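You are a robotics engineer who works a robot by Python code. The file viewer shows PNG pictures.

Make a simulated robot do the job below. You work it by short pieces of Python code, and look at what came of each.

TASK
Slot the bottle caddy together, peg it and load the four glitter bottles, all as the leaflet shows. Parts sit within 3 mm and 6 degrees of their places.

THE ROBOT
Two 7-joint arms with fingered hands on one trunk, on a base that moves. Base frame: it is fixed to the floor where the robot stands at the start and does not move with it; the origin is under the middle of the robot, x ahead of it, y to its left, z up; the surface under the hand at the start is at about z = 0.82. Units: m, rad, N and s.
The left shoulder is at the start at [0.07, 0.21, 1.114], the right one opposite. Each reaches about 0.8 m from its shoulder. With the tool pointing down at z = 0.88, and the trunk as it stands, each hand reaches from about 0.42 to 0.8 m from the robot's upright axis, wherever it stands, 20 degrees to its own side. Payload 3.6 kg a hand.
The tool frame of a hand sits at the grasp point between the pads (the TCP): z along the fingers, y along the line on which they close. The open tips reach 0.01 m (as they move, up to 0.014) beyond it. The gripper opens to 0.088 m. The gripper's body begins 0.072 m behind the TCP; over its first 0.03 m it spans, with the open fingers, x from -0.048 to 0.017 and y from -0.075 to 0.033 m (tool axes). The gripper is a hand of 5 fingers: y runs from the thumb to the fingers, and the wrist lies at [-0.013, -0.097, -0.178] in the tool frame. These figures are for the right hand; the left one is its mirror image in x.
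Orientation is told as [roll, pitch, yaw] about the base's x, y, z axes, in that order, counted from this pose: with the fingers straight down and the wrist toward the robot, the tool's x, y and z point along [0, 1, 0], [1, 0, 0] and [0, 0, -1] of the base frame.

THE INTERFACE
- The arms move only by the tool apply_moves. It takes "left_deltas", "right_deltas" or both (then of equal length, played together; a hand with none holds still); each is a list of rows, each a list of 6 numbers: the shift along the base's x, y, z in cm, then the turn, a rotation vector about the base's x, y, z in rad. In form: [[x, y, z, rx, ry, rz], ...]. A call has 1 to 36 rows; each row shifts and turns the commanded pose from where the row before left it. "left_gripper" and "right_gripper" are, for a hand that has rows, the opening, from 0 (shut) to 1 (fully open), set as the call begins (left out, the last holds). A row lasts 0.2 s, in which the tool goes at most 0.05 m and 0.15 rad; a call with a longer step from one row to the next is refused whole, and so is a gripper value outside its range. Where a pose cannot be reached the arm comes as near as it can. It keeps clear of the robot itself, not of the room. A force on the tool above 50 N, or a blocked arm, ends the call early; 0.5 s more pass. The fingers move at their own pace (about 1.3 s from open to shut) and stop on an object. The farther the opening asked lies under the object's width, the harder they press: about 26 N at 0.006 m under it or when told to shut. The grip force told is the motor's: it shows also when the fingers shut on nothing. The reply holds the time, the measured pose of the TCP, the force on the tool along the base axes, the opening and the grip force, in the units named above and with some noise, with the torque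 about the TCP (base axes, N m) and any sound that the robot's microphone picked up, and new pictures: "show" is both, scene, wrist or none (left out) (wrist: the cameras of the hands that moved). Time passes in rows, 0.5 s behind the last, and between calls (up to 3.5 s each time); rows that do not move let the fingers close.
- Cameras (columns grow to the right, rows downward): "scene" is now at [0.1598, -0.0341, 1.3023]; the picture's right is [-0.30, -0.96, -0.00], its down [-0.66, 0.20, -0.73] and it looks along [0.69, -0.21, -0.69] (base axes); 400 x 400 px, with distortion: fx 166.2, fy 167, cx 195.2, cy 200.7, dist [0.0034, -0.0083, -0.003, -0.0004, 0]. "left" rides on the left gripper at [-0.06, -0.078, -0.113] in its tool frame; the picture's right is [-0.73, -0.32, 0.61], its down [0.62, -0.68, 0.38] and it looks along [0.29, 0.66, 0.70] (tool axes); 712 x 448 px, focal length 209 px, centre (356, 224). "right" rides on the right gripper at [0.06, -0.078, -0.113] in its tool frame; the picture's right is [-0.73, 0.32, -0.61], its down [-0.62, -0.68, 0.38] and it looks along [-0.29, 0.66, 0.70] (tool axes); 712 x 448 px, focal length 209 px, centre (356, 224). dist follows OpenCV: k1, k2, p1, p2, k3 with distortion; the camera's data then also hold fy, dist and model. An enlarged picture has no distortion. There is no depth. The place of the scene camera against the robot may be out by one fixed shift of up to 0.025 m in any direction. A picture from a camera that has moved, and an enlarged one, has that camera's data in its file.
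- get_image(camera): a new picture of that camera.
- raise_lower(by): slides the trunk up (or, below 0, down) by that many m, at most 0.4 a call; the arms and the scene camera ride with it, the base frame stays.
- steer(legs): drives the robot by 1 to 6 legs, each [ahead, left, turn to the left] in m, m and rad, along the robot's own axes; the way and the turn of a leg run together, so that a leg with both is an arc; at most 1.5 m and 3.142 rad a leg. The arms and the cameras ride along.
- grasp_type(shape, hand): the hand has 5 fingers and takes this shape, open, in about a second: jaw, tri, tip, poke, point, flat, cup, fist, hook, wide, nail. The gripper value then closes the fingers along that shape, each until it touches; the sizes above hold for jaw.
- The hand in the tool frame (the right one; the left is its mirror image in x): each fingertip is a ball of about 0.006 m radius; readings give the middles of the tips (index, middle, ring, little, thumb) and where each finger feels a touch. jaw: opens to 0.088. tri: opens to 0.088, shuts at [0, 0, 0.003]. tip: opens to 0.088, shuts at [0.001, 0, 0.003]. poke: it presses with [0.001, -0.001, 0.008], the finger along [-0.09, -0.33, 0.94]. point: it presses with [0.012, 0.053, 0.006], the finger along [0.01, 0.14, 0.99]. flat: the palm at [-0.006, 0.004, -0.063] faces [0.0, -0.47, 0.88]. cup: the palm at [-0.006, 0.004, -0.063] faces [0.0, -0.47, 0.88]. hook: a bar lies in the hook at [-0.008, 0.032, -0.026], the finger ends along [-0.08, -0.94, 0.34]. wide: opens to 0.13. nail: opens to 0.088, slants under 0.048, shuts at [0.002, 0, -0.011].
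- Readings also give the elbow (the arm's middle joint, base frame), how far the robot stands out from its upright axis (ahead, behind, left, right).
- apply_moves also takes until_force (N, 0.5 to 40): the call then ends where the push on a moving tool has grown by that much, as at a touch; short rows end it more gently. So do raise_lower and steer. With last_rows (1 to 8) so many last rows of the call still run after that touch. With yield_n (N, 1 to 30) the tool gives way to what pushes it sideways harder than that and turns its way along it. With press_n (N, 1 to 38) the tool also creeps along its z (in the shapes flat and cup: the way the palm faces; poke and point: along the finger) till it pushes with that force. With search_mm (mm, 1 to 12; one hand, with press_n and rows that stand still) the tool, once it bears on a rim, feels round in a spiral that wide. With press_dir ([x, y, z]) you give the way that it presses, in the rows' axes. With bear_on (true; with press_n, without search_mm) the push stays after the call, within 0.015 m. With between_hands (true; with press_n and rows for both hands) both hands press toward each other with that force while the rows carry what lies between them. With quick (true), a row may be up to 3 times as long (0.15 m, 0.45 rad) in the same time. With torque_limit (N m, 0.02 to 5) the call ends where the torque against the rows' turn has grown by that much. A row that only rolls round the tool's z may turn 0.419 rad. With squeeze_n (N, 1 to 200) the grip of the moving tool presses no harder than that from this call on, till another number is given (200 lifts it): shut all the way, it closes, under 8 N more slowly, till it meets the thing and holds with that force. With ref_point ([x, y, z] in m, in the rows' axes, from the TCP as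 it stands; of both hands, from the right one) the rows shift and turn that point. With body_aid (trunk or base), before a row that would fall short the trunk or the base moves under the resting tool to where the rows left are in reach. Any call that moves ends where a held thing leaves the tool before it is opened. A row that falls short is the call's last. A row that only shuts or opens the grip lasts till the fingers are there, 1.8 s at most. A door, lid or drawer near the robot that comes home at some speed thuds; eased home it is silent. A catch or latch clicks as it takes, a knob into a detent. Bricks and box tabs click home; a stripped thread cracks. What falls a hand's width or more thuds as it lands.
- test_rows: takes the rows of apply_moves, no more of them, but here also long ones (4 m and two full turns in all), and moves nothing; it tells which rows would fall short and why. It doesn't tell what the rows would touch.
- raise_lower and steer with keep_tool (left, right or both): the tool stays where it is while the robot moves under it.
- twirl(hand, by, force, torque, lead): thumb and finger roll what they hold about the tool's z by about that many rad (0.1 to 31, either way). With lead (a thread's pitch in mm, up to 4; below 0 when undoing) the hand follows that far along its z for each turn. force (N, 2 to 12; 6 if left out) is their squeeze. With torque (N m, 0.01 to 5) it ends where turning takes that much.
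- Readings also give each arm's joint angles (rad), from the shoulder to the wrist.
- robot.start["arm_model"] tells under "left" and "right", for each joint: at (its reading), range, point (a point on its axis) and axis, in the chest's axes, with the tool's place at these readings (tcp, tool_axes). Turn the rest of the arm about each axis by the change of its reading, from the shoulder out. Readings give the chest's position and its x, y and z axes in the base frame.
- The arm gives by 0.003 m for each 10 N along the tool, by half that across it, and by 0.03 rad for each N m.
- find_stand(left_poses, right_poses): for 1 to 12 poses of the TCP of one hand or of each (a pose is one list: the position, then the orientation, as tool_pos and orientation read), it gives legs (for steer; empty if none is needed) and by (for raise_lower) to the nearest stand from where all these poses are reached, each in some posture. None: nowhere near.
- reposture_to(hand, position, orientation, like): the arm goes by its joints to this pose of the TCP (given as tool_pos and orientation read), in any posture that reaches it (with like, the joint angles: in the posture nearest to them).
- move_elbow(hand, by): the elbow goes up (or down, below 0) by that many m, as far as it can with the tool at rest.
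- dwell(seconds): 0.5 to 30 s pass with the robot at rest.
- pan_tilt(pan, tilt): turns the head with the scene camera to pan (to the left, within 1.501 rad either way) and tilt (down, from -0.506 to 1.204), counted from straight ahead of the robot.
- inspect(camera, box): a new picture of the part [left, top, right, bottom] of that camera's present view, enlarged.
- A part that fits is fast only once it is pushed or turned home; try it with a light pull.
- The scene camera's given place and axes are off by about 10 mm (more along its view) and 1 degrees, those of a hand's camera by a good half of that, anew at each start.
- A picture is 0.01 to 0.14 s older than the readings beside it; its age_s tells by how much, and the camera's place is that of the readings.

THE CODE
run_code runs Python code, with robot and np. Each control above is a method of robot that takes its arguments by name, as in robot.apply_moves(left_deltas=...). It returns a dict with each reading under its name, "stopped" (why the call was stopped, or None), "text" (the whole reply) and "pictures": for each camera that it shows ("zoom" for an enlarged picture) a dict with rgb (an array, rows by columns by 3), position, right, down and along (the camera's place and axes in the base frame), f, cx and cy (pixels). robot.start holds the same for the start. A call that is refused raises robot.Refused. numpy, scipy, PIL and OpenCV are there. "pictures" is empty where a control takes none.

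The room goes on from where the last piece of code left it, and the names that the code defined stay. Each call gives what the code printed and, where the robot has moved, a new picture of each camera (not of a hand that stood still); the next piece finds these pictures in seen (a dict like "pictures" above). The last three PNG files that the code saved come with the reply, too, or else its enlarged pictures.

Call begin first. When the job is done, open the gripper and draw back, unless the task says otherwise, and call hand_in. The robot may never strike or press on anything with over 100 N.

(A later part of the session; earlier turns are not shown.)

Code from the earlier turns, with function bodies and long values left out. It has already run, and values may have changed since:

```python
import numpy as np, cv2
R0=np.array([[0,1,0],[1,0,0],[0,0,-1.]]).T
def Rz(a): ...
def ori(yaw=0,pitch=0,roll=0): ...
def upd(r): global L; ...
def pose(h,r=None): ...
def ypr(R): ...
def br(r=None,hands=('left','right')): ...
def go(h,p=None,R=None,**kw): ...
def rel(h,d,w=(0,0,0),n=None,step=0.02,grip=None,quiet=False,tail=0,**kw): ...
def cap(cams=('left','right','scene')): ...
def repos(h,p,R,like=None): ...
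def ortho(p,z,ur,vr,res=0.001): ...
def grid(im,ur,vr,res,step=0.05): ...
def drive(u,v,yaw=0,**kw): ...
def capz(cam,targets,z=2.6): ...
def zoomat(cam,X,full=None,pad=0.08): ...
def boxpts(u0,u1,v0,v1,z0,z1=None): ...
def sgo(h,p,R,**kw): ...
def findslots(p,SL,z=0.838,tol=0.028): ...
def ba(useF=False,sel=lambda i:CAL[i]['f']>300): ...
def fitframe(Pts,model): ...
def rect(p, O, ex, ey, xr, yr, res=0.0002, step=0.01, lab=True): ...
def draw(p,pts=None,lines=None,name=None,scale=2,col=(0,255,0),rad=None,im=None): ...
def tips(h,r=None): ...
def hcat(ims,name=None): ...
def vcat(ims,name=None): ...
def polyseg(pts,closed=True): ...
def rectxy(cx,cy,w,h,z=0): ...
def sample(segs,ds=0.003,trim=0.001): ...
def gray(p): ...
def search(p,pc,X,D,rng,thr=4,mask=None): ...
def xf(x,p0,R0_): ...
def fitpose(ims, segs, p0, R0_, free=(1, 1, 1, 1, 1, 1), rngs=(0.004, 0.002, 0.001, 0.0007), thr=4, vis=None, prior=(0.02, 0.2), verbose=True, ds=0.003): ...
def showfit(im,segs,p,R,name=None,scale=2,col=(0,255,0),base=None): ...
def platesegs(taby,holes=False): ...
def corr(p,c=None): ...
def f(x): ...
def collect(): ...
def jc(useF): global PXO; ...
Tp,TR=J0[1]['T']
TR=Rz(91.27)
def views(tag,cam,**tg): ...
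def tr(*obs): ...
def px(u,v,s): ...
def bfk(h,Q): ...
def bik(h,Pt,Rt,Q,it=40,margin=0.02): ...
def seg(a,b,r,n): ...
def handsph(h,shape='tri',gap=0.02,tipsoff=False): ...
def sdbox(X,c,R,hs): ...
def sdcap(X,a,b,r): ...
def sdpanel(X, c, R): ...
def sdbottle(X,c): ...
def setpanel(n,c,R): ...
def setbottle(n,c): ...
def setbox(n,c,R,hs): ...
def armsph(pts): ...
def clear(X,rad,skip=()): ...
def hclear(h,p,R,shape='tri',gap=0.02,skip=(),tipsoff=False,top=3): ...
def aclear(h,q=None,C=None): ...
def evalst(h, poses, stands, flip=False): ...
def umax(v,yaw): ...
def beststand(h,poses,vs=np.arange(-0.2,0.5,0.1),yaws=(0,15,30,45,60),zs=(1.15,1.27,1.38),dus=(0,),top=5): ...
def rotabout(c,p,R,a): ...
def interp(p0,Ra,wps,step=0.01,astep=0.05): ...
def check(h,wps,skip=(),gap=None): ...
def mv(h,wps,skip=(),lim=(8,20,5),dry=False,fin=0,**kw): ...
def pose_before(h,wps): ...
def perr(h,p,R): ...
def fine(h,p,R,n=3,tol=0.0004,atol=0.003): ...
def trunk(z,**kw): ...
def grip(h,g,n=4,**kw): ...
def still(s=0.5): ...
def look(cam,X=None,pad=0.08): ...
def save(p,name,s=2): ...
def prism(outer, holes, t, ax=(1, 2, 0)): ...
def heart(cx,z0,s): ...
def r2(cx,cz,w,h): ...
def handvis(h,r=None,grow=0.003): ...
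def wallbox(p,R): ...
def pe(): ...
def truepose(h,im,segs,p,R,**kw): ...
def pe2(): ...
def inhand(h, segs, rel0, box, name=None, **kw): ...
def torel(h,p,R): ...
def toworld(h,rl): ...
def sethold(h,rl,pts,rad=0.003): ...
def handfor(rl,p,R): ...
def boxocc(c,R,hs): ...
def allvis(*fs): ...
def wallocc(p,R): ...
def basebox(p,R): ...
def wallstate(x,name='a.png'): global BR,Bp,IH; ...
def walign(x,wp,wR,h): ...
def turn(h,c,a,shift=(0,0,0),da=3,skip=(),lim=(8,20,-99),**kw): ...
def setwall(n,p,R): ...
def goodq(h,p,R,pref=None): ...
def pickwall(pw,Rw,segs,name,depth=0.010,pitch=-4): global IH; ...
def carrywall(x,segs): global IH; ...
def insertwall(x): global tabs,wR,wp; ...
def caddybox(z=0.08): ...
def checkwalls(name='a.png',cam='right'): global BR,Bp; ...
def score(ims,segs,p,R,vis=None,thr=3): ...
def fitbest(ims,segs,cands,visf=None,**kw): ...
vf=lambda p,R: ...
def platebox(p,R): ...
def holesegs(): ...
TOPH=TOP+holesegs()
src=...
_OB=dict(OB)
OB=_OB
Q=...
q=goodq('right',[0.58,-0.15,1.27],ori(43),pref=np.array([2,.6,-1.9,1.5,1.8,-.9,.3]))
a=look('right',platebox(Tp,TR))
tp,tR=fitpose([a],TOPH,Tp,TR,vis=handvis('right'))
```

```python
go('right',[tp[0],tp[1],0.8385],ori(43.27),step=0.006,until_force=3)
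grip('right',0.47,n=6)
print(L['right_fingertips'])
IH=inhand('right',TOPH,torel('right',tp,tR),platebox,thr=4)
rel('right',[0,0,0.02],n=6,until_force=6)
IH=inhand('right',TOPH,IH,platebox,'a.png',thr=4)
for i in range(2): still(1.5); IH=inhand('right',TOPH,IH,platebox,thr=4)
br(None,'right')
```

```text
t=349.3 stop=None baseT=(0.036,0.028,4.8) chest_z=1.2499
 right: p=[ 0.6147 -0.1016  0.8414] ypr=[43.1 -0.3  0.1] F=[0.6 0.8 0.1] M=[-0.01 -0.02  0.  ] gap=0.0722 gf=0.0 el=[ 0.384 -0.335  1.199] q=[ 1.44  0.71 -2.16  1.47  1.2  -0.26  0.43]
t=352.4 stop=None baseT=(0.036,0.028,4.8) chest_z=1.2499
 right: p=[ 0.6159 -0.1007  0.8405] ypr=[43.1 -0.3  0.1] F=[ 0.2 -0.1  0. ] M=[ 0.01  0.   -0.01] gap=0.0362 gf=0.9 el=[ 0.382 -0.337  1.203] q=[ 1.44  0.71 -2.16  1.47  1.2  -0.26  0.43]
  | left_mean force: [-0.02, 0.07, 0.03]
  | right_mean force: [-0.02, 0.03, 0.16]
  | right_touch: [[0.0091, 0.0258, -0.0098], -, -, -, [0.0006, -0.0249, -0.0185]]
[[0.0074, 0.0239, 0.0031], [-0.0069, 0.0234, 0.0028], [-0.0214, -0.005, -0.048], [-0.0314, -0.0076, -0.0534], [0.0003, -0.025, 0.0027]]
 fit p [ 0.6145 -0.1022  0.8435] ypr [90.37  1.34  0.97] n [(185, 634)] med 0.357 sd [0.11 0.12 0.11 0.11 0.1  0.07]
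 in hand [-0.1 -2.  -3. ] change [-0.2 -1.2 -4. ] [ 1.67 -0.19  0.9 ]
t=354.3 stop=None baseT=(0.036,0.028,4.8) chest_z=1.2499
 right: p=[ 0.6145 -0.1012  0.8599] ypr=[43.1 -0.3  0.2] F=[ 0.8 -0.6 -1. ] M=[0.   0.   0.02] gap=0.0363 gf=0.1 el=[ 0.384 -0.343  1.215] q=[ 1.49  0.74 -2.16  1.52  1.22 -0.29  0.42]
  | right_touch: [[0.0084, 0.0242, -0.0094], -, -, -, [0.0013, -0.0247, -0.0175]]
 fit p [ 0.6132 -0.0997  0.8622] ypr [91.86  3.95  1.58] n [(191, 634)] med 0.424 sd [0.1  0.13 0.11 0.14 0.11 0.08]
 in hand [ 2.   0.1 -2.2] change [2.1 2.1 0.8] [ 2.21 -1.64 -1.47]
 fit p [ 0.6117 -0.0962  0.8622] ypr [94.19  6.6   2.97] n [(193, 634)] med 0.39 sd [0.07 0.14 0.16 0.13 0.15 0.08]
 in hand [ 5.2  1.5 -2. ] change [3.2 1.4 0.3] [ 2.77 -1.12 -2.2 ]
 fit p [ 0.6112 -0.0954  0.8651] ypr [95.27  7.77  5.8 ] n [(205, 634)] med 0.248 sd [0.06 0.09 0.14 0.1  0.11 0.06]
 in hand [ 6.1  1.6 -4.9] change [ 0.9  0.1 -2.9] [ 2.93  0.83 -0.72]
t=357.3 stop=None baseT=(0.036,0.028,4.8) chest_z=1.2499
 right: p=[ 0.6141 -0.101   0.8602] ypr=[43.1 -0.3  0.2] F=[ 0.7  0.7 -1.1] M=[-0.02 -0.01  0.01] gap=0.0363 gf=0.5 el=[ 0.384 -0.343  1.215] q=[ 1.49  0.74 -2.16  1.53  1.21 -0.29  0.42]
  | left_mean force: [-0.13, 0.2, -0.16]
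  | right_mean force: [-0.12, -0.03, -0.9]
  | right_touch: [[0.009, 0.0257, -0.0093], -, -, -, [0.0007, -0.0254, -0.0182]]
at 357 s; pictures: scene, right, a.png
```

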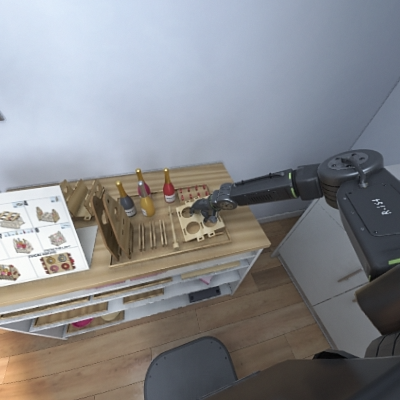

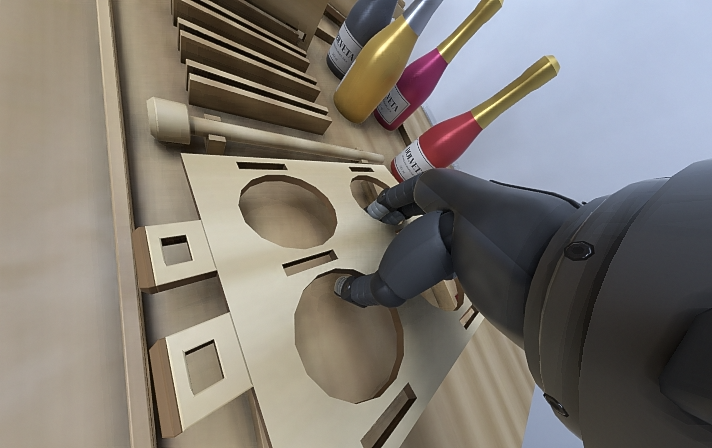

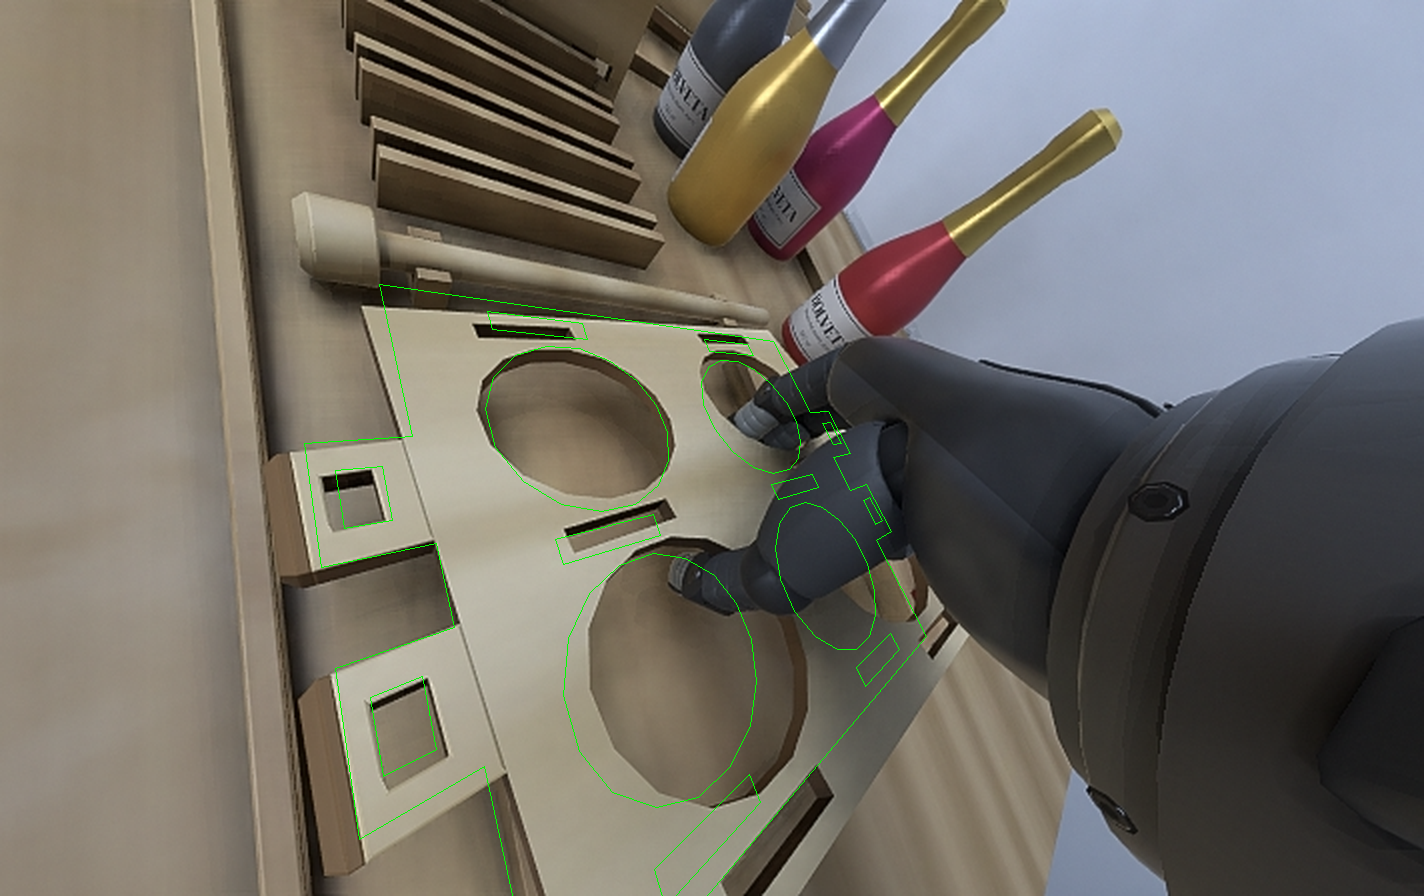

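```python
go('right',[0.6155,-0.1012,0.841],ori(43.27),step=0.005,until_force=3)
for g in(0.52,0.58,0.64,0.72): grip('right',g,n=3,quiet=True); print(g,L['right_finger_gap'],L.get('right_touch'),L['right_fingertips'][0],L['right_fingertips'][4])
a=look('right',platebox(Tp,TR)); hv=handvis('right')
tp,tR=fitbest([a],TOPH,[(Tp+[du,dv,0],Rz(y)@TR) for du,dv,y in[(0,0,0),(0,0,3),(0,0,-3),(.003,0,0),(-.003,0,0),(0,.003,0),(0,-.003,0)]],lambda p,R:hv); showfit(a,TOPH,tp,tR,'a.png'); br(None,'right')
```

```text
t=358.6 stop=None baseT=(0.036,0.028,4.8) chest_z=1.2499
 right: p=[ 0.6157 -0.1032  0.8411] ypr=[43.1  0.2 -0.1] F=[0.1 0.4 0.3] M=[0.01 0.02 0.01] gap=0.0363 gf=0.9 el=[ 0.384 -0.333  1.204] q=[ 1.45  0.71 -2.16  1.47  1.22 -0.27  0.41]
  | right_touch: [[0.0084, 0.0249, -0.0105], -, -, -, [0.0011, -0.0249, -0.0164]]
0.52 0.0448 [None, [-0.0078, 0.0291, -0.0053], None, None, [-0.0002, -0.025, -0.0005]] [0.0073, 0.0279, 0.0026] [0.0009, -0.0294, 0.0019]
0.58 0.0508 None [0.0077, 0.0308, 0.0028] [-0.0002, -0.0335, 0.0021]
0.64 0.0543 None [0.0077, 0.0334, 0.0033] [-0.0001, -0.0348, 0.0022]
0.72 0.061 None [0.0084, 0.0374, 0.0029] [0.0002, -0.0374, 0.0019]
 best (437, 471) [ 0.6153 -0.1012  0.84  ] [91.33  0.05 -0.07]
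t=363.0 stop=None baseT=(0.036,0.028,4.8) chest_z=1.2499
 right: p=[ 0.6163 -0.1019  0.8412] ypr=[43.5  0.2  0. ] F=[ 0.  -0.3 -0.4] M=[-0.03  0.02 -0.03] gap=0.061 gf=0.0 el=[ 0.386 -0.33   1.208] q=[ 1.45  0.7  -2.17  1.46  1.25 -0.26  0.38]
  | left_mean force: [0.13, 0.03, 0.07]
  | right_mean force: [-0.19, 0.09, 0.04]
at 363 s; pictures: scene, right, a.png
```

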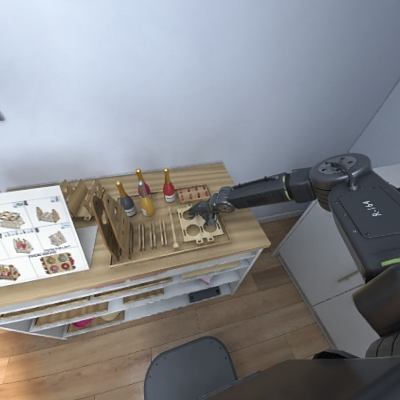

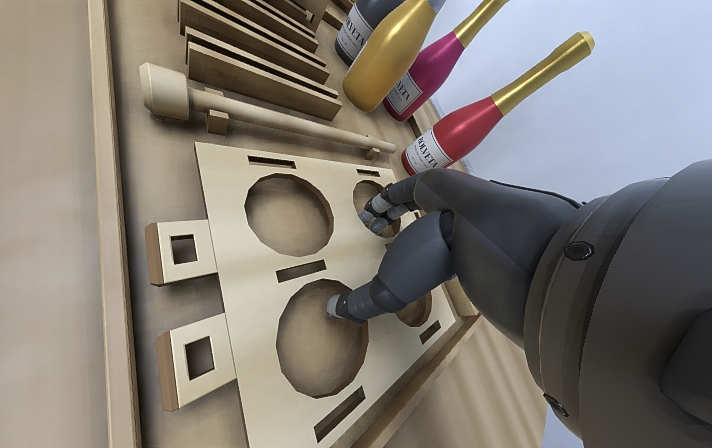

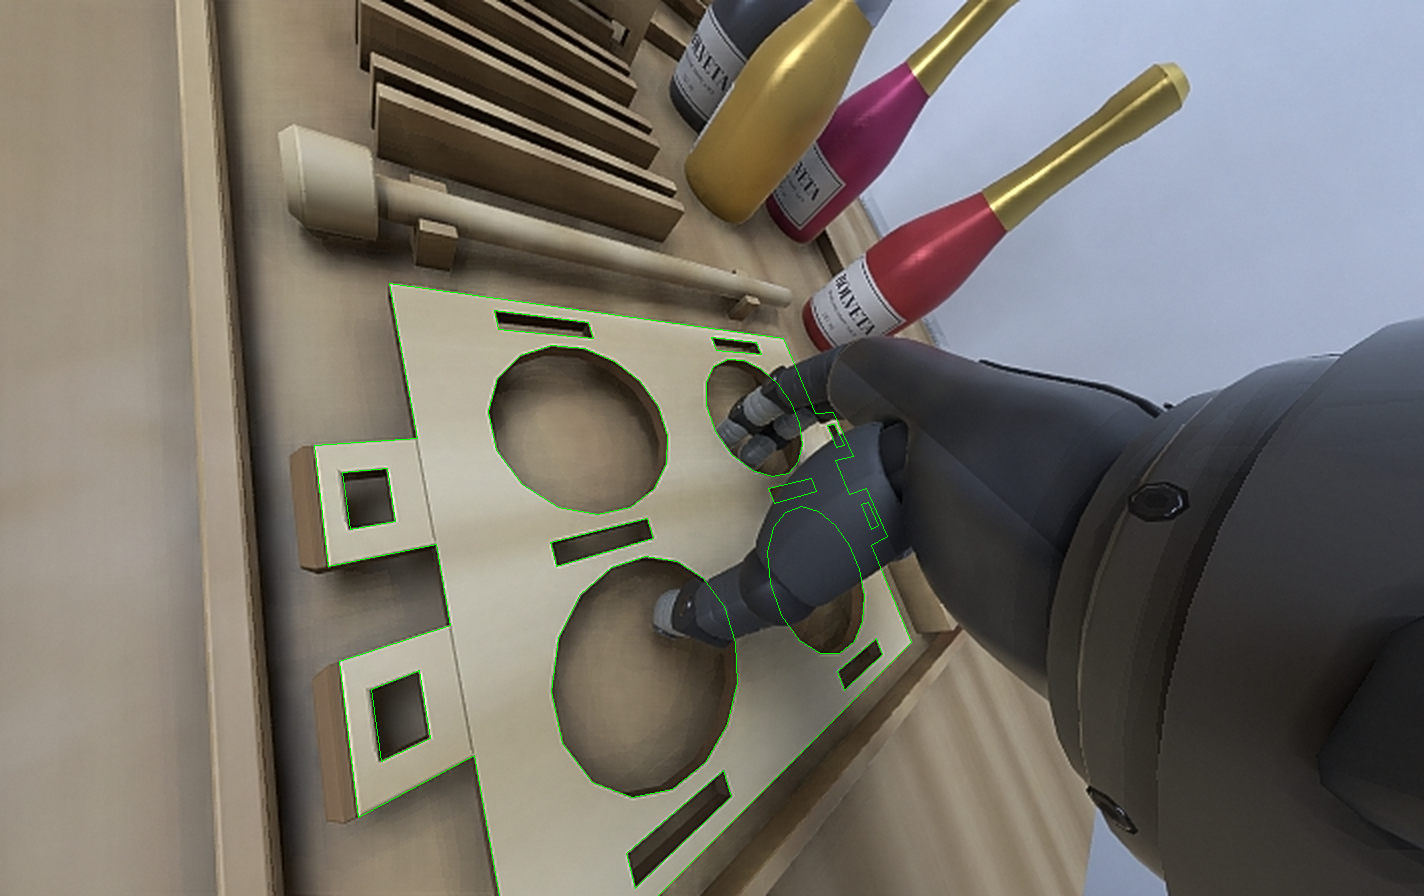

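```python
rel('right',[-0.0005,0.0005,0.001],quiet=True)
grip('right',0.58,n=3,quiet=True)
grip('right',0.45,n=6,squeeze_n=6); print(L['right_fingertips'])
IH=inhand('right',TOPH,torel('right',tp,tR),platebox,'a.png',thr=4)
still(1.0); br(None,'right')
IH=inhand('right',TOPH,IH,platebox,'a.png',thr=4)
```

```text
t=366.3 stop=None baseT=(0.036,0.028,4.8) chest_z=1.2499
 right: p=[ 0.6161 -0.1006  0.8415] ypr=[43.5  0.2  0. ] F=[ 1.   0.1 -0.5] M=[0.03 0.   0.04] gap=0.0473 gf=6.0 el=[ 0.386 -0.333  1.203] q=[ 1.45  0.71 -2.17  1.47  1.24 -0.26  0.39]
  | left_mean force: [-0.28, 0.11, 0.09]
  | right_mean force: [0.28, 0.02, 0.19]
  | right_touch: [[0.0078, 0.0272, 0.0026], [-0.0089, 0.0255, 0.0035], -, -, [0.0, -0.0268, 0.0023]]
[[0.0074, 0.0297, 0.0027], [-0.0071, 0.0298, 0.0032], [-0.0218, -0.0067, -0.0526], [-0.0311, -0.0046, -0.0581], [0.0001, -0.0299, 0.0014]]
 fit p [ 0.615  -0.1013  0.8394] ypr [91.21  0.   -0.09] n [(443, 634)] med 0.05 sd [0.03 0.03 0.04 0.04 0.04 0.02]
 in hand [ 0.2 -1.2  2.1] change [ 0.1 -0.3  0.6] [-0.05  0.02  0.12]
t=367.3 stop=None baseT=(0.036,0.028,4.8) chest_z=1.2499
 right: p=[ 0.616  -0.1005  0.8417] ypr=[43.5  0.2 -0. ] F=[ 0.6  0.6 -0.6] M=[-0.01 -0.01 -0.02] gap=0.048 gf=6.5 el=[ 0.386 -0.333  1.203] q=[ 1.45  0.71 -2.17  1.47  1.24 -0.26  0.39]
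  | left_mean force: [-0.22, 0.13, -0.03]
  | right_mean force: [0.28, -0.06, 0.22]
  | right_touch: [[0.0077, 0.0271, 0.0029], [-0.0087, 0.0264, 0.0026], -, -, [-0.0003, -0.0264, 0.0033]]
 fit p [ 0.615  -0.1013  0.8393] ypr [91.21  0.01 -0.1 ] n [(444, 634)] med 0.05 sd [0.03 0.03 0.04 0.04 0.04 0.02]
 in hand [ 0.2 -1.2  2.4] change [-0.1 -0.   0.2] [-0.05 -0.01 -0.01]
at 367 s; pictures: scene, right, a.png
```

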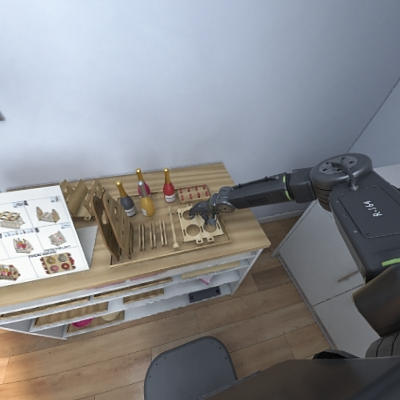

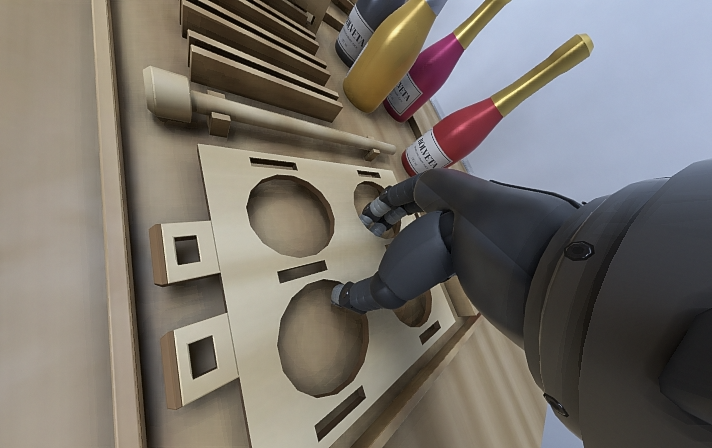

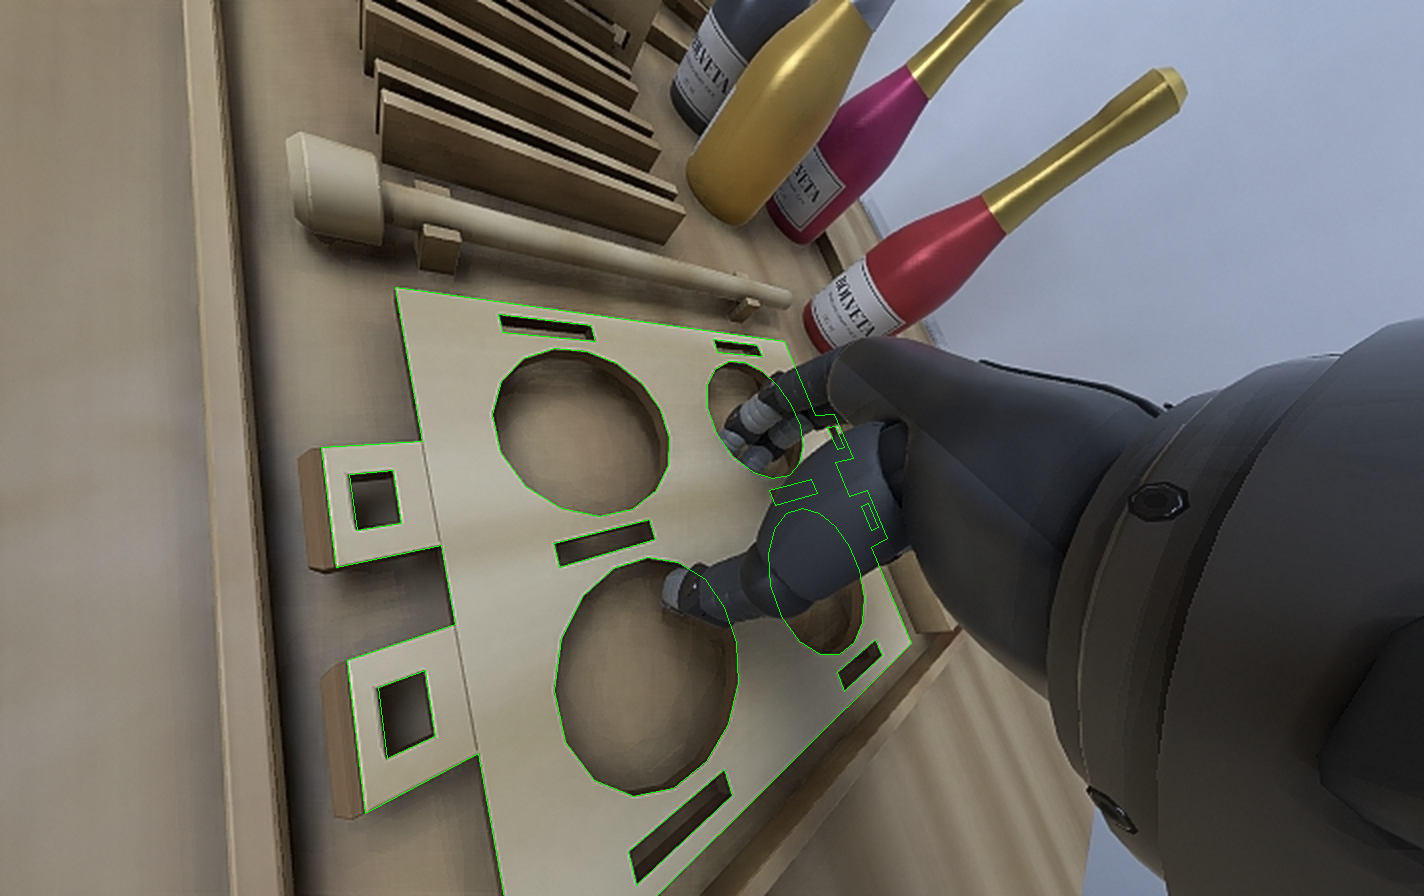

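```python
grip('right',0.6,n=3,quiet=True)
for i in range(4):
    rel('right',[0,0,-0.0012],quiet=True,tail=1,until_force=3)
    IH=inhand('right',TOPH,torel('right',tp,tR),platebox,thr=4)
    if IH[0][2]<0.0008: break
grip('right',0.45,n=6,squeeze_n=6); IH=inhand('right',TOPH,IH,platebox,thr=4)
rel('right',[0,0,0.012],n=4,until_force=6)
for i in range(3):
    IH=inhand('right',TOPH,IH,platebox,'a.png',thr=4,rngs=(0.006,0.004,0.003,0.002,0.001,0.0007)); still(2); print(L['right_touch'],L['right_gripper_force'])
```

```text
fit p [ 0.6149 -0.0998  0.8393] ypr [91.1   0.02  0.08] n [(441, 634)] med 0.055 sd [0.03 0.03 0.04 0.04 0.04 0.02]
 in hand [ 1.1 -0.7  0.9] change [1.2 0.7 0.7] [0.09 0.12 0.22]
 fit p [ 0.6145 -0.1007  0.8396] ypr [91.1  -0.04 -0.07] n [(446, 634)] med 0.057 sd [0.03 0.03 0.04 0.04 0.04 0.02]
 in hand [ 1.7 -0.3 -0.5] change [ 0.9 -0.2  0.3] [-0.06  0.06  0.22]
t=372.8 stop=None baseT=(0.036,0.028,4.8) chest_z=1.2499
 right: p=[ 0.6159 -0.1016  0.8388] ypr=[43.5  0.2 -0.1] F=[ 0.7 -0.1  0.1] M=[ 0.01  0.02 -0.05] gap=0.0399 gf=1.3 el=[ 0.387 -0.332  1.205] q=[ 1.45  0.7  -2.17  1.46  1.25 -0.26  0.38]
  | left_mean force: [0.13, 0.1, 0.13]
  | right_mean force: [-0.16, 0.13, 0.02]
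  | right_touch: [[0.009, 0.0259, -0.0067], -, -, -, [0.0003, -0.0236, -0.0042]]
 fit p [ 0.6142 -0.0978  0.841 ] ypr [93.6   2.61 -1.09] n [(307, 634)] med 0.275 sd [0.05 0.07 0.11 0.12 0.1  0.05]
 in hand [ 3.9  1.3 -2.2] change [ 2.3  1.6 -1.7] [ 0.92 -2.67 -2.51]
t=374.2 stop=None baseT=(0.036,0.028,4.8) chest_z=1.2499
 right: p=[ 0.6165 -0.1022  0.8522] ypr=[43.5  0.2 -0.1] F=[ 0.1 -0.6 -1.5] M=[ 0.01  0.01 -0.01] gap=0.0386 gf=2.7 el=[ 0.385 -0.335  1.211] q=[ 1.48  0.72 -2.16  1.49  1.25 -0.28  0.38]
  | right_touch: [[0.0082, 0.0263, -0.0061], [-0.0096, 0.0303, -0.0089], -, -, [0.0014, -0.0242, -0.0021]]
 fit p [ 0.6128 -0.0984  0.8572] ypr [94.13 -0.38 -5.72] n [(457, 634)] med 0.051 sd [0.03 0.03 0.04 0.04 0.04 0.02]
 in hand [ 5.3 -0.1 -5. ] change [ 1.4 -1.4 -2.8] [-5.47 -0.66 -0.6 ]
[[0.0077, 0.0262, -0.0085], None, None, None, [0.0018, -0.0236, -0.0028]] 1.2
 fit p [ 0.6127 -0.0982  0.8576] ypr [93.74  0.16 -6.91] n [(458, 634)] med 0.049 sd [0.03 0.03 0.04 0.05 0.04 0.02]
 in hand [ 5.6 -0.1 -5.4] change [ 0.2  0.  -0.3] [-0.57 -1.29  0.4 ]
[[0.0086, 0.0249, -0.0078], None, None, None, [-0.0001, -0.024, -0.0032]] 0.6
 fit p [ 0.6127 -0.0982  0.8574] ypr [93.97  0.11 -7.24] n [(458, 634)] med 0.057 sd [0.03 0.03 0.04 0.05 0.05 0.02]
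 in hand [ 5.6 -0.1 -5.2] change [ 0.  -0.   0.1] [-0.29 -0.18 -0.24]
[[0.008, 0.0257, -0.0087], None, None, None, [0.0007, -0.0237, -0.003]] 1.1
at 380 s; pictures: scene, right, a.png
```

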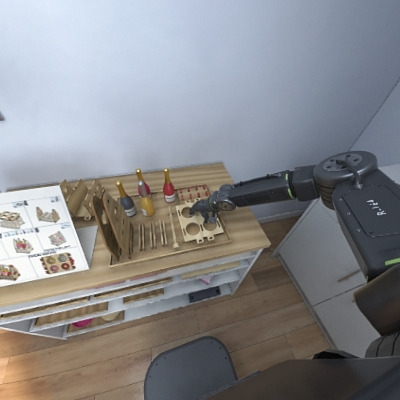

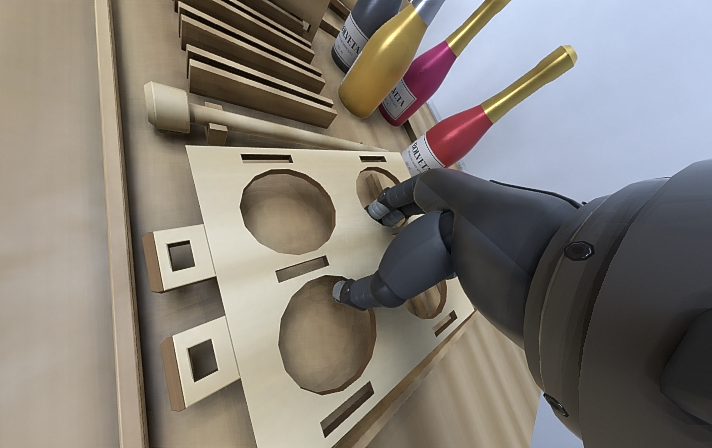

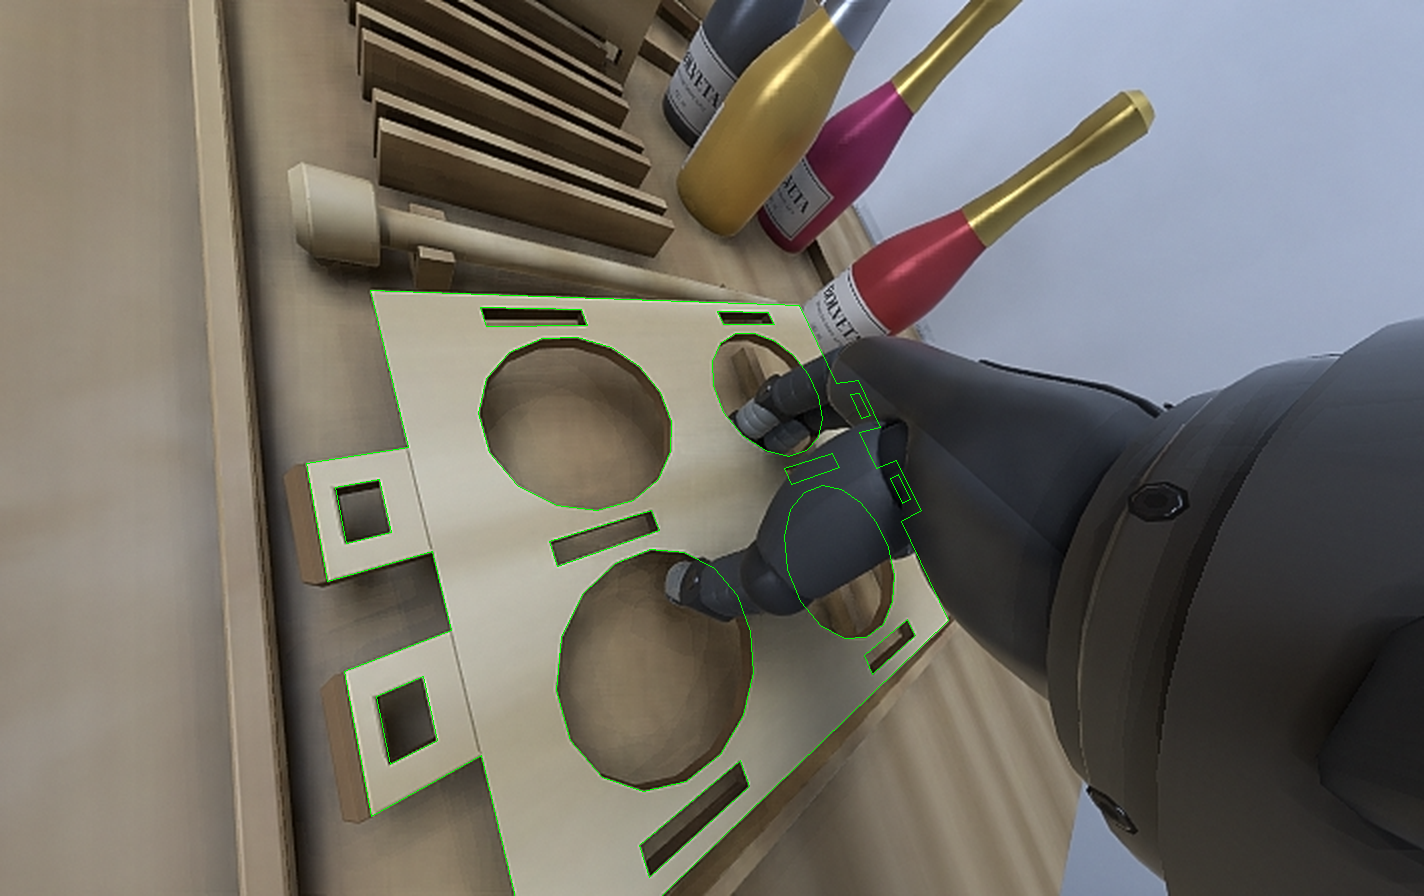

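```python
def setdownplate():
    global tp,tR
    go('right',[0.6155,-0.1012,0.8425],ori(43.27),step=0.004,until_force=3,quiet=True)
    for g in(0.52,0.58,0.66): grip('right',g,n=3,quiet=True)
    a=look('right',platebox(Tp,TR)); hv=handvis('right')
    tp,tR=fitbest([a],TOPH,[(Tp+[du,dv,0],Rz(y)@TR) for du,dv,y in[(0,0,0),(0,0,3),(0,0,-3),(.003,0,0),(-.003,0,0),(0,.003,0),(0,-.003,0)]],lambda p,R:hv)
def alignplate(zt,tol=0.0006):
    global IH,tp,tR
    for i in range(7):
        IH=inhand('right',TOPH,torel('right',tp,tR),platebox,thr=4); tp,tR=toworld('right',IH)
        e=IH[0]-[0,0,zt]; dy=np.radians(ypr(tR@R0)[0]-48-ypr(pose('right')[1])[0])
        if abs(e[2])<tol and np.abs(e[:2]).max()<0.0012 and abs(dy)<0.02: break
        rel('right',pose('right')[1]@e,[0,0,dy],quiet=True,tail=1,until_force=3)
setdownplate(); alignplate(0.004)
grip('right',0.45,n=6,squeeze_n=7); IH=inhand('right',TOPH,IH,platebox,thr=4)
rel('right',[0,0,0.010],n=4,until_force=6)
for i in range(3):
    IH=inhand('right',TOPH,IH,platebox,'a.png',thr=4,rngs=(0.006,0.004,0.003,0.002,0.001,0.0007)); still(2); print(L.get('right_touch'),L['right_gripper_force'])
```

```text
best (429, 466) [ 0.6133 -0.1007  0.8408] [90.96  0.04 -0.02]
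 fit p [ 0.6133 -0.1007  0.8408] ypr [90.96  0.04 -0.02] n [(449, 634)] med 0.056 sd [0.03 0.03 0.04 0.04 0.04 0.02]
 in hand [ 1.1 -0.9  1.7] change [-0. -0. -0.] [-0. -0.  0.]
 fit p [ 0.6132 -0.101   0.8403] ypr [90.95  0.02 -0.06] n [(449, 634)] med 0.051 sd [0.03 0.03 0.04 0.04 0.04 0.02]
 in hand [-0.  -0.6  4.9] change [-0.1 -0.3  0.6] [-0.04 -0.02  0.01]
 fit p [ 0.6138 -0.0999  0.8394] ypr [90.89 -0.03 -0.  ] n [(446, 634)] med 0.06 sd [0.03 0.03 0.04 0.04 0.04 0.02]
 in hand [-0.3  1.4  3.2] change [0.4 1.2 0.8] [0.01 0.08 0.07]
 fit p [ 0.6135 -0.0992  0.8407] ypr [91.06  0.09 -0.02] n [(444, 634)] med 0.052 sd [0.03 0.03 0.04 0.04 0.04 0.02]
 in hand [2.  0.7 4.2] change [ 0.7  0.3 -1.3] [ 0.07 -0.1  -0.18]
 fit p [ 0.6147 -0.0994  0.8407] ypr [90.9  -0.02 -0.08] n [(436, 634)] med 0.051 sd [0.03 0.03 0.04 0.04 0.04 0.02]
 in hand [-2.1 -0.4  3.3] change [-1.   0.8 -0. ] [-0.13  0.04  0.16]
 fit p [ 0.6138 -0.1002  0.8399] ypr [90.85  0.03 -0.02] n [(444, 634)] med 0.059 sd [0.03 0.03 0.04 0.04 0.04 0.02]
 in hand [ 0.4 -1.1  4.8] change [ 0.  -1.2  0.9] [0.08 0.01 0.06]
 fit p [ 0.6132 -0.0999  0.8398] ypr [90.91  0.   -0.03] n [(444, 634)] med 0.054 sd [0.03 0.03 0.04 0.04 0.04 0.02]
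 in hand [-0.4  0.5  4.6] change [ 0.6 -0.3  0.1] [-0.02  0.01 -0.06]
t=392.4 stop=None baseT=(0.036,0.028,4.8) chest_z=1.2499
 right: p=[ 0.614  -0.1002  0.8432] ypr=[43.2  0.   0.2] F=[-0.   0.1  0.2] M=[0.01 0.01 0.  ] gap=0.0471 gf=7.2 el=[ 0.385 -0.336  1.205] q=[ 1.44  0.72 -2.14  1.48  1.2  -0.28  0.42]
  | left_mean force: [-0.15, -0.08, -0.02]
  | right_mean force: [0.21, -0.01, 0.21]
  | right_touch: [[0.0095, 0.0257, 0.0026], [-0.0087, 0.0251, 0.0035], -, -, [0.0016, -0.027, 0.0027]]
 fit p [ 0.6136 -0.0996  0.8408] ypr [90.87 -0.04 -0.01] n [(446, 634)] med 0.054 sd [0.03 0.03 0.04 0.04 0.04 0.02]
 in hand [0.7 0.1 2.4] change [ 1.2 -0.4 -2.2] [-0.07 -0.19  0.61]
t=393.6 stop=None baseT=(0.036,0.028,4.8) chest_z=1.2499
 right: p=[ 0.6139 -0.0999  0.8533] ypr=[43.1  0.1  0.1] F=[ 0.2 -0.1  0. ] M=[ 0.03  0.   -0.01] gap=0.0471 gf=6.7 el=[ 0.386 -0.342  1.21 ] q=[ 1.46  0.73 -2.14  1.51  1.21 -0.3   0.42]
  | right_touch: [[0.0095, 0.0255, 0.0023], [-0.008, 0.0245, 0.0023], -, -, [0.001, -0.0269, 0.0026]]
 fit p [ 0.6134 -0.1002  0.85  ] ypr [90.78  0.34 -0.25] n [(442, 634)] med 0.056 sd [0.03 0.03 0.04 0.04 0.04 0.02]
 in hand [ 0.1 -0.6  3.3] change [-0.6 -0.6  0.8] [ 0.02 -0.33 -0.02]
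[[0.009, 0.026, 0.0032], [-0.008, 0.0251, 0.0035], None, None, [0.001, -0.0268, 0.0029]] 6.4
 fit p [ 0.6134 -0.1003  0.8501] ypr [90.8   0.35 -0.26] n [(442, 634)] med 0.057 sd [0.03 0.03 0.04 0.04 0.04 0.02]
 in hand [-0.  -0.6  3.3] change [-0.1 -0.  -0. ] [ 0.17 -0.13  0.21]
[[0.0096, 0.0258, 0.0026], [-0.0091, 0.0265, 0.0034], None, None, [0.0016, -0.0268, 0.0026]] 6.8
 fit p [ 0.6135 -0.1003  0.8498] ypr [91.12 -0.41  1.17] n [(440, 634)] med 0.052 sd [0.03 0.03 0.04 0.04 0.04 0.02]
 in hand [ 0.1 -0.5  3.6] change [0.1 0.1 0.3] [ 0.55  1.53 -0.32]
[[0.0086, 0.0257, 0.003], [-0.0094, 0.0258, 0.0032], None, None, [-0.0006, -0.0271, 0.0012]] 7.2
at 400 s; pictures: scene, right, a.png
```

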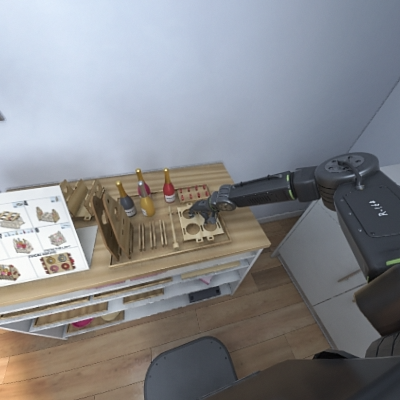

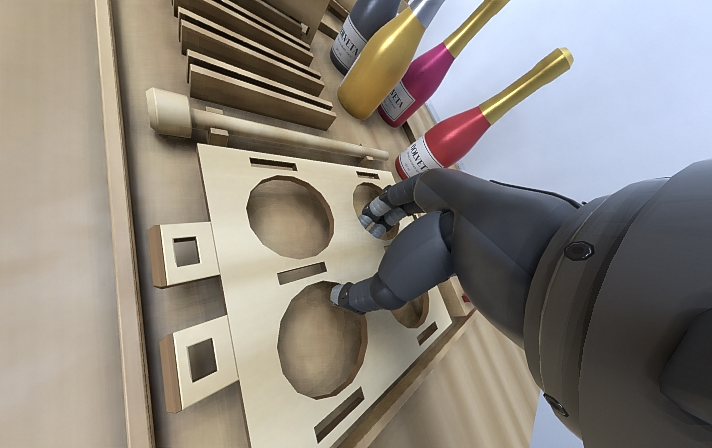

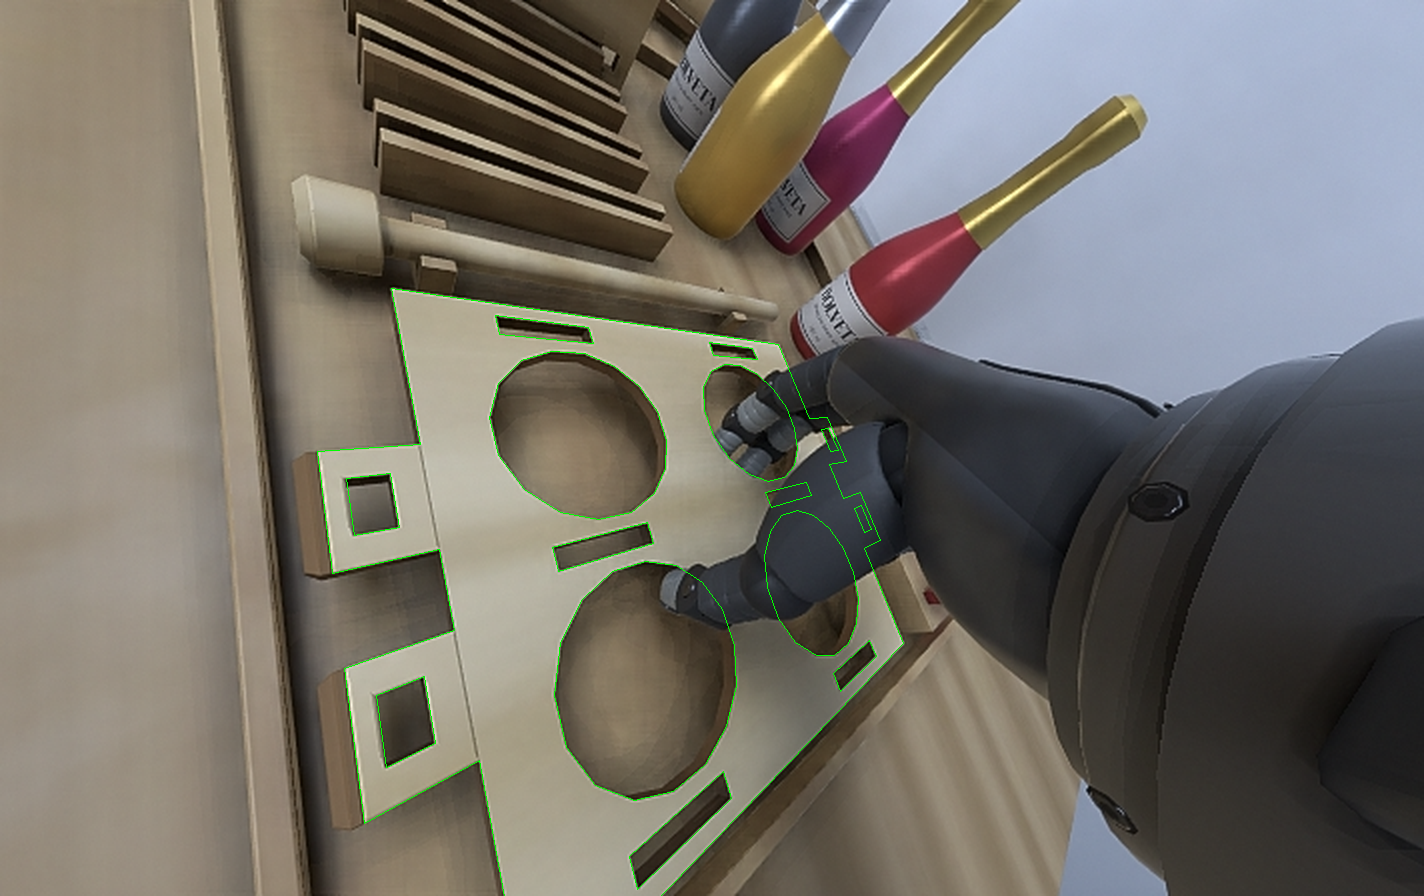

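```python
for d in [[0,0,.004],[0.004,0,0],[-0.004,0,0],[0,0.005,0],[0,-0.005,0],[0,0,-.004],[0,0,.006]]:
    rel('right',d,quiet=True); still(2)
    IH=inhand('right',TOPH,IH,platebox,thr=4,verbose=False,rngs=(0.006,0.004,0.003,0.002,0.001,0.0007)); print(L['time'],L.get('right_touch'),L['right_gripper_force'])
```

```text
in hand [0.  0.7 3.5] change [-0.1  1.3 -0. ] [-0.53  0.44  0.2 ]
402.3 [[0.0092, 0.026, 0.0035], [-0.0089, 0.0268, 0.0025], None, None, [0.0, -0.0273, 0.0021]] 7.1
 in hand [0.7 0.4 3.6] change [ 0.7 -0.3  0. ] [-0.05  0.09  0.07]
405.1 [[0.0097, 0.0261, 0.0029], [-0.0087, 0.0251, 0.0031], None, None, [0.0016, -0.0261, 0.0018]] 6.8
 in hand [ 0.9 -0.2  3.4] change [ 0.2 -0.6 -0.1] [-0.09  0.    0.01]
407.8 [[0.0093, 0.026, 0.0024], [-0.0093, 0.0254, 0.0026], None, None, [0.0011, -0.0277, 0.0022]] 7.3
 in hand [0.8 0.2 4.6] change [-0.1  0.3  1.2] [-0.02  0.01 -0.05]
410.5 [[0.0095, 0.0267, 0.0029], [-0.0083, 0.0244, 0.0025], None, None, [0.0009, -0.0264, 0.0018]] 7.1
 in hand [-0.1 -1.7  2.7] change [-0.9 -1.9 -1.9] [ 0.05 -1.03 -0.24]
413.1 [[0.0104, 0.026, 0.0033], [-0.0088, 0.0257, 0.0032], None, None, [0.001, -0.0271, 0.0032]] 6.8
 in hand [ 1.5 -1.9  2.8] change [ 1.6 -0.1  0. ] [-0.54 -0.84  1.14]
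415.8 [[0.0089, 0.0257, 0.0031], [-0.0082, 0.0254, 0.0034], None, None, [0.0023, -0.0269, 0.0033]] 7.4
 in hand [ 1.5 -1.4  2.5] change [-0.1  0.5 -0.2] [ 0.39 -1.12 -1.1 ]
418.5 [[0.0082, 0.0261, 0.0034], [-0.0085, 0.0249, 0.0028], None, None, [0.0004, -0.0271, 0.0029]] 7.3
at 418 s; pictures: scene, right, 686_zoom.png, 690_zoom.png, 694_zoom.png
```

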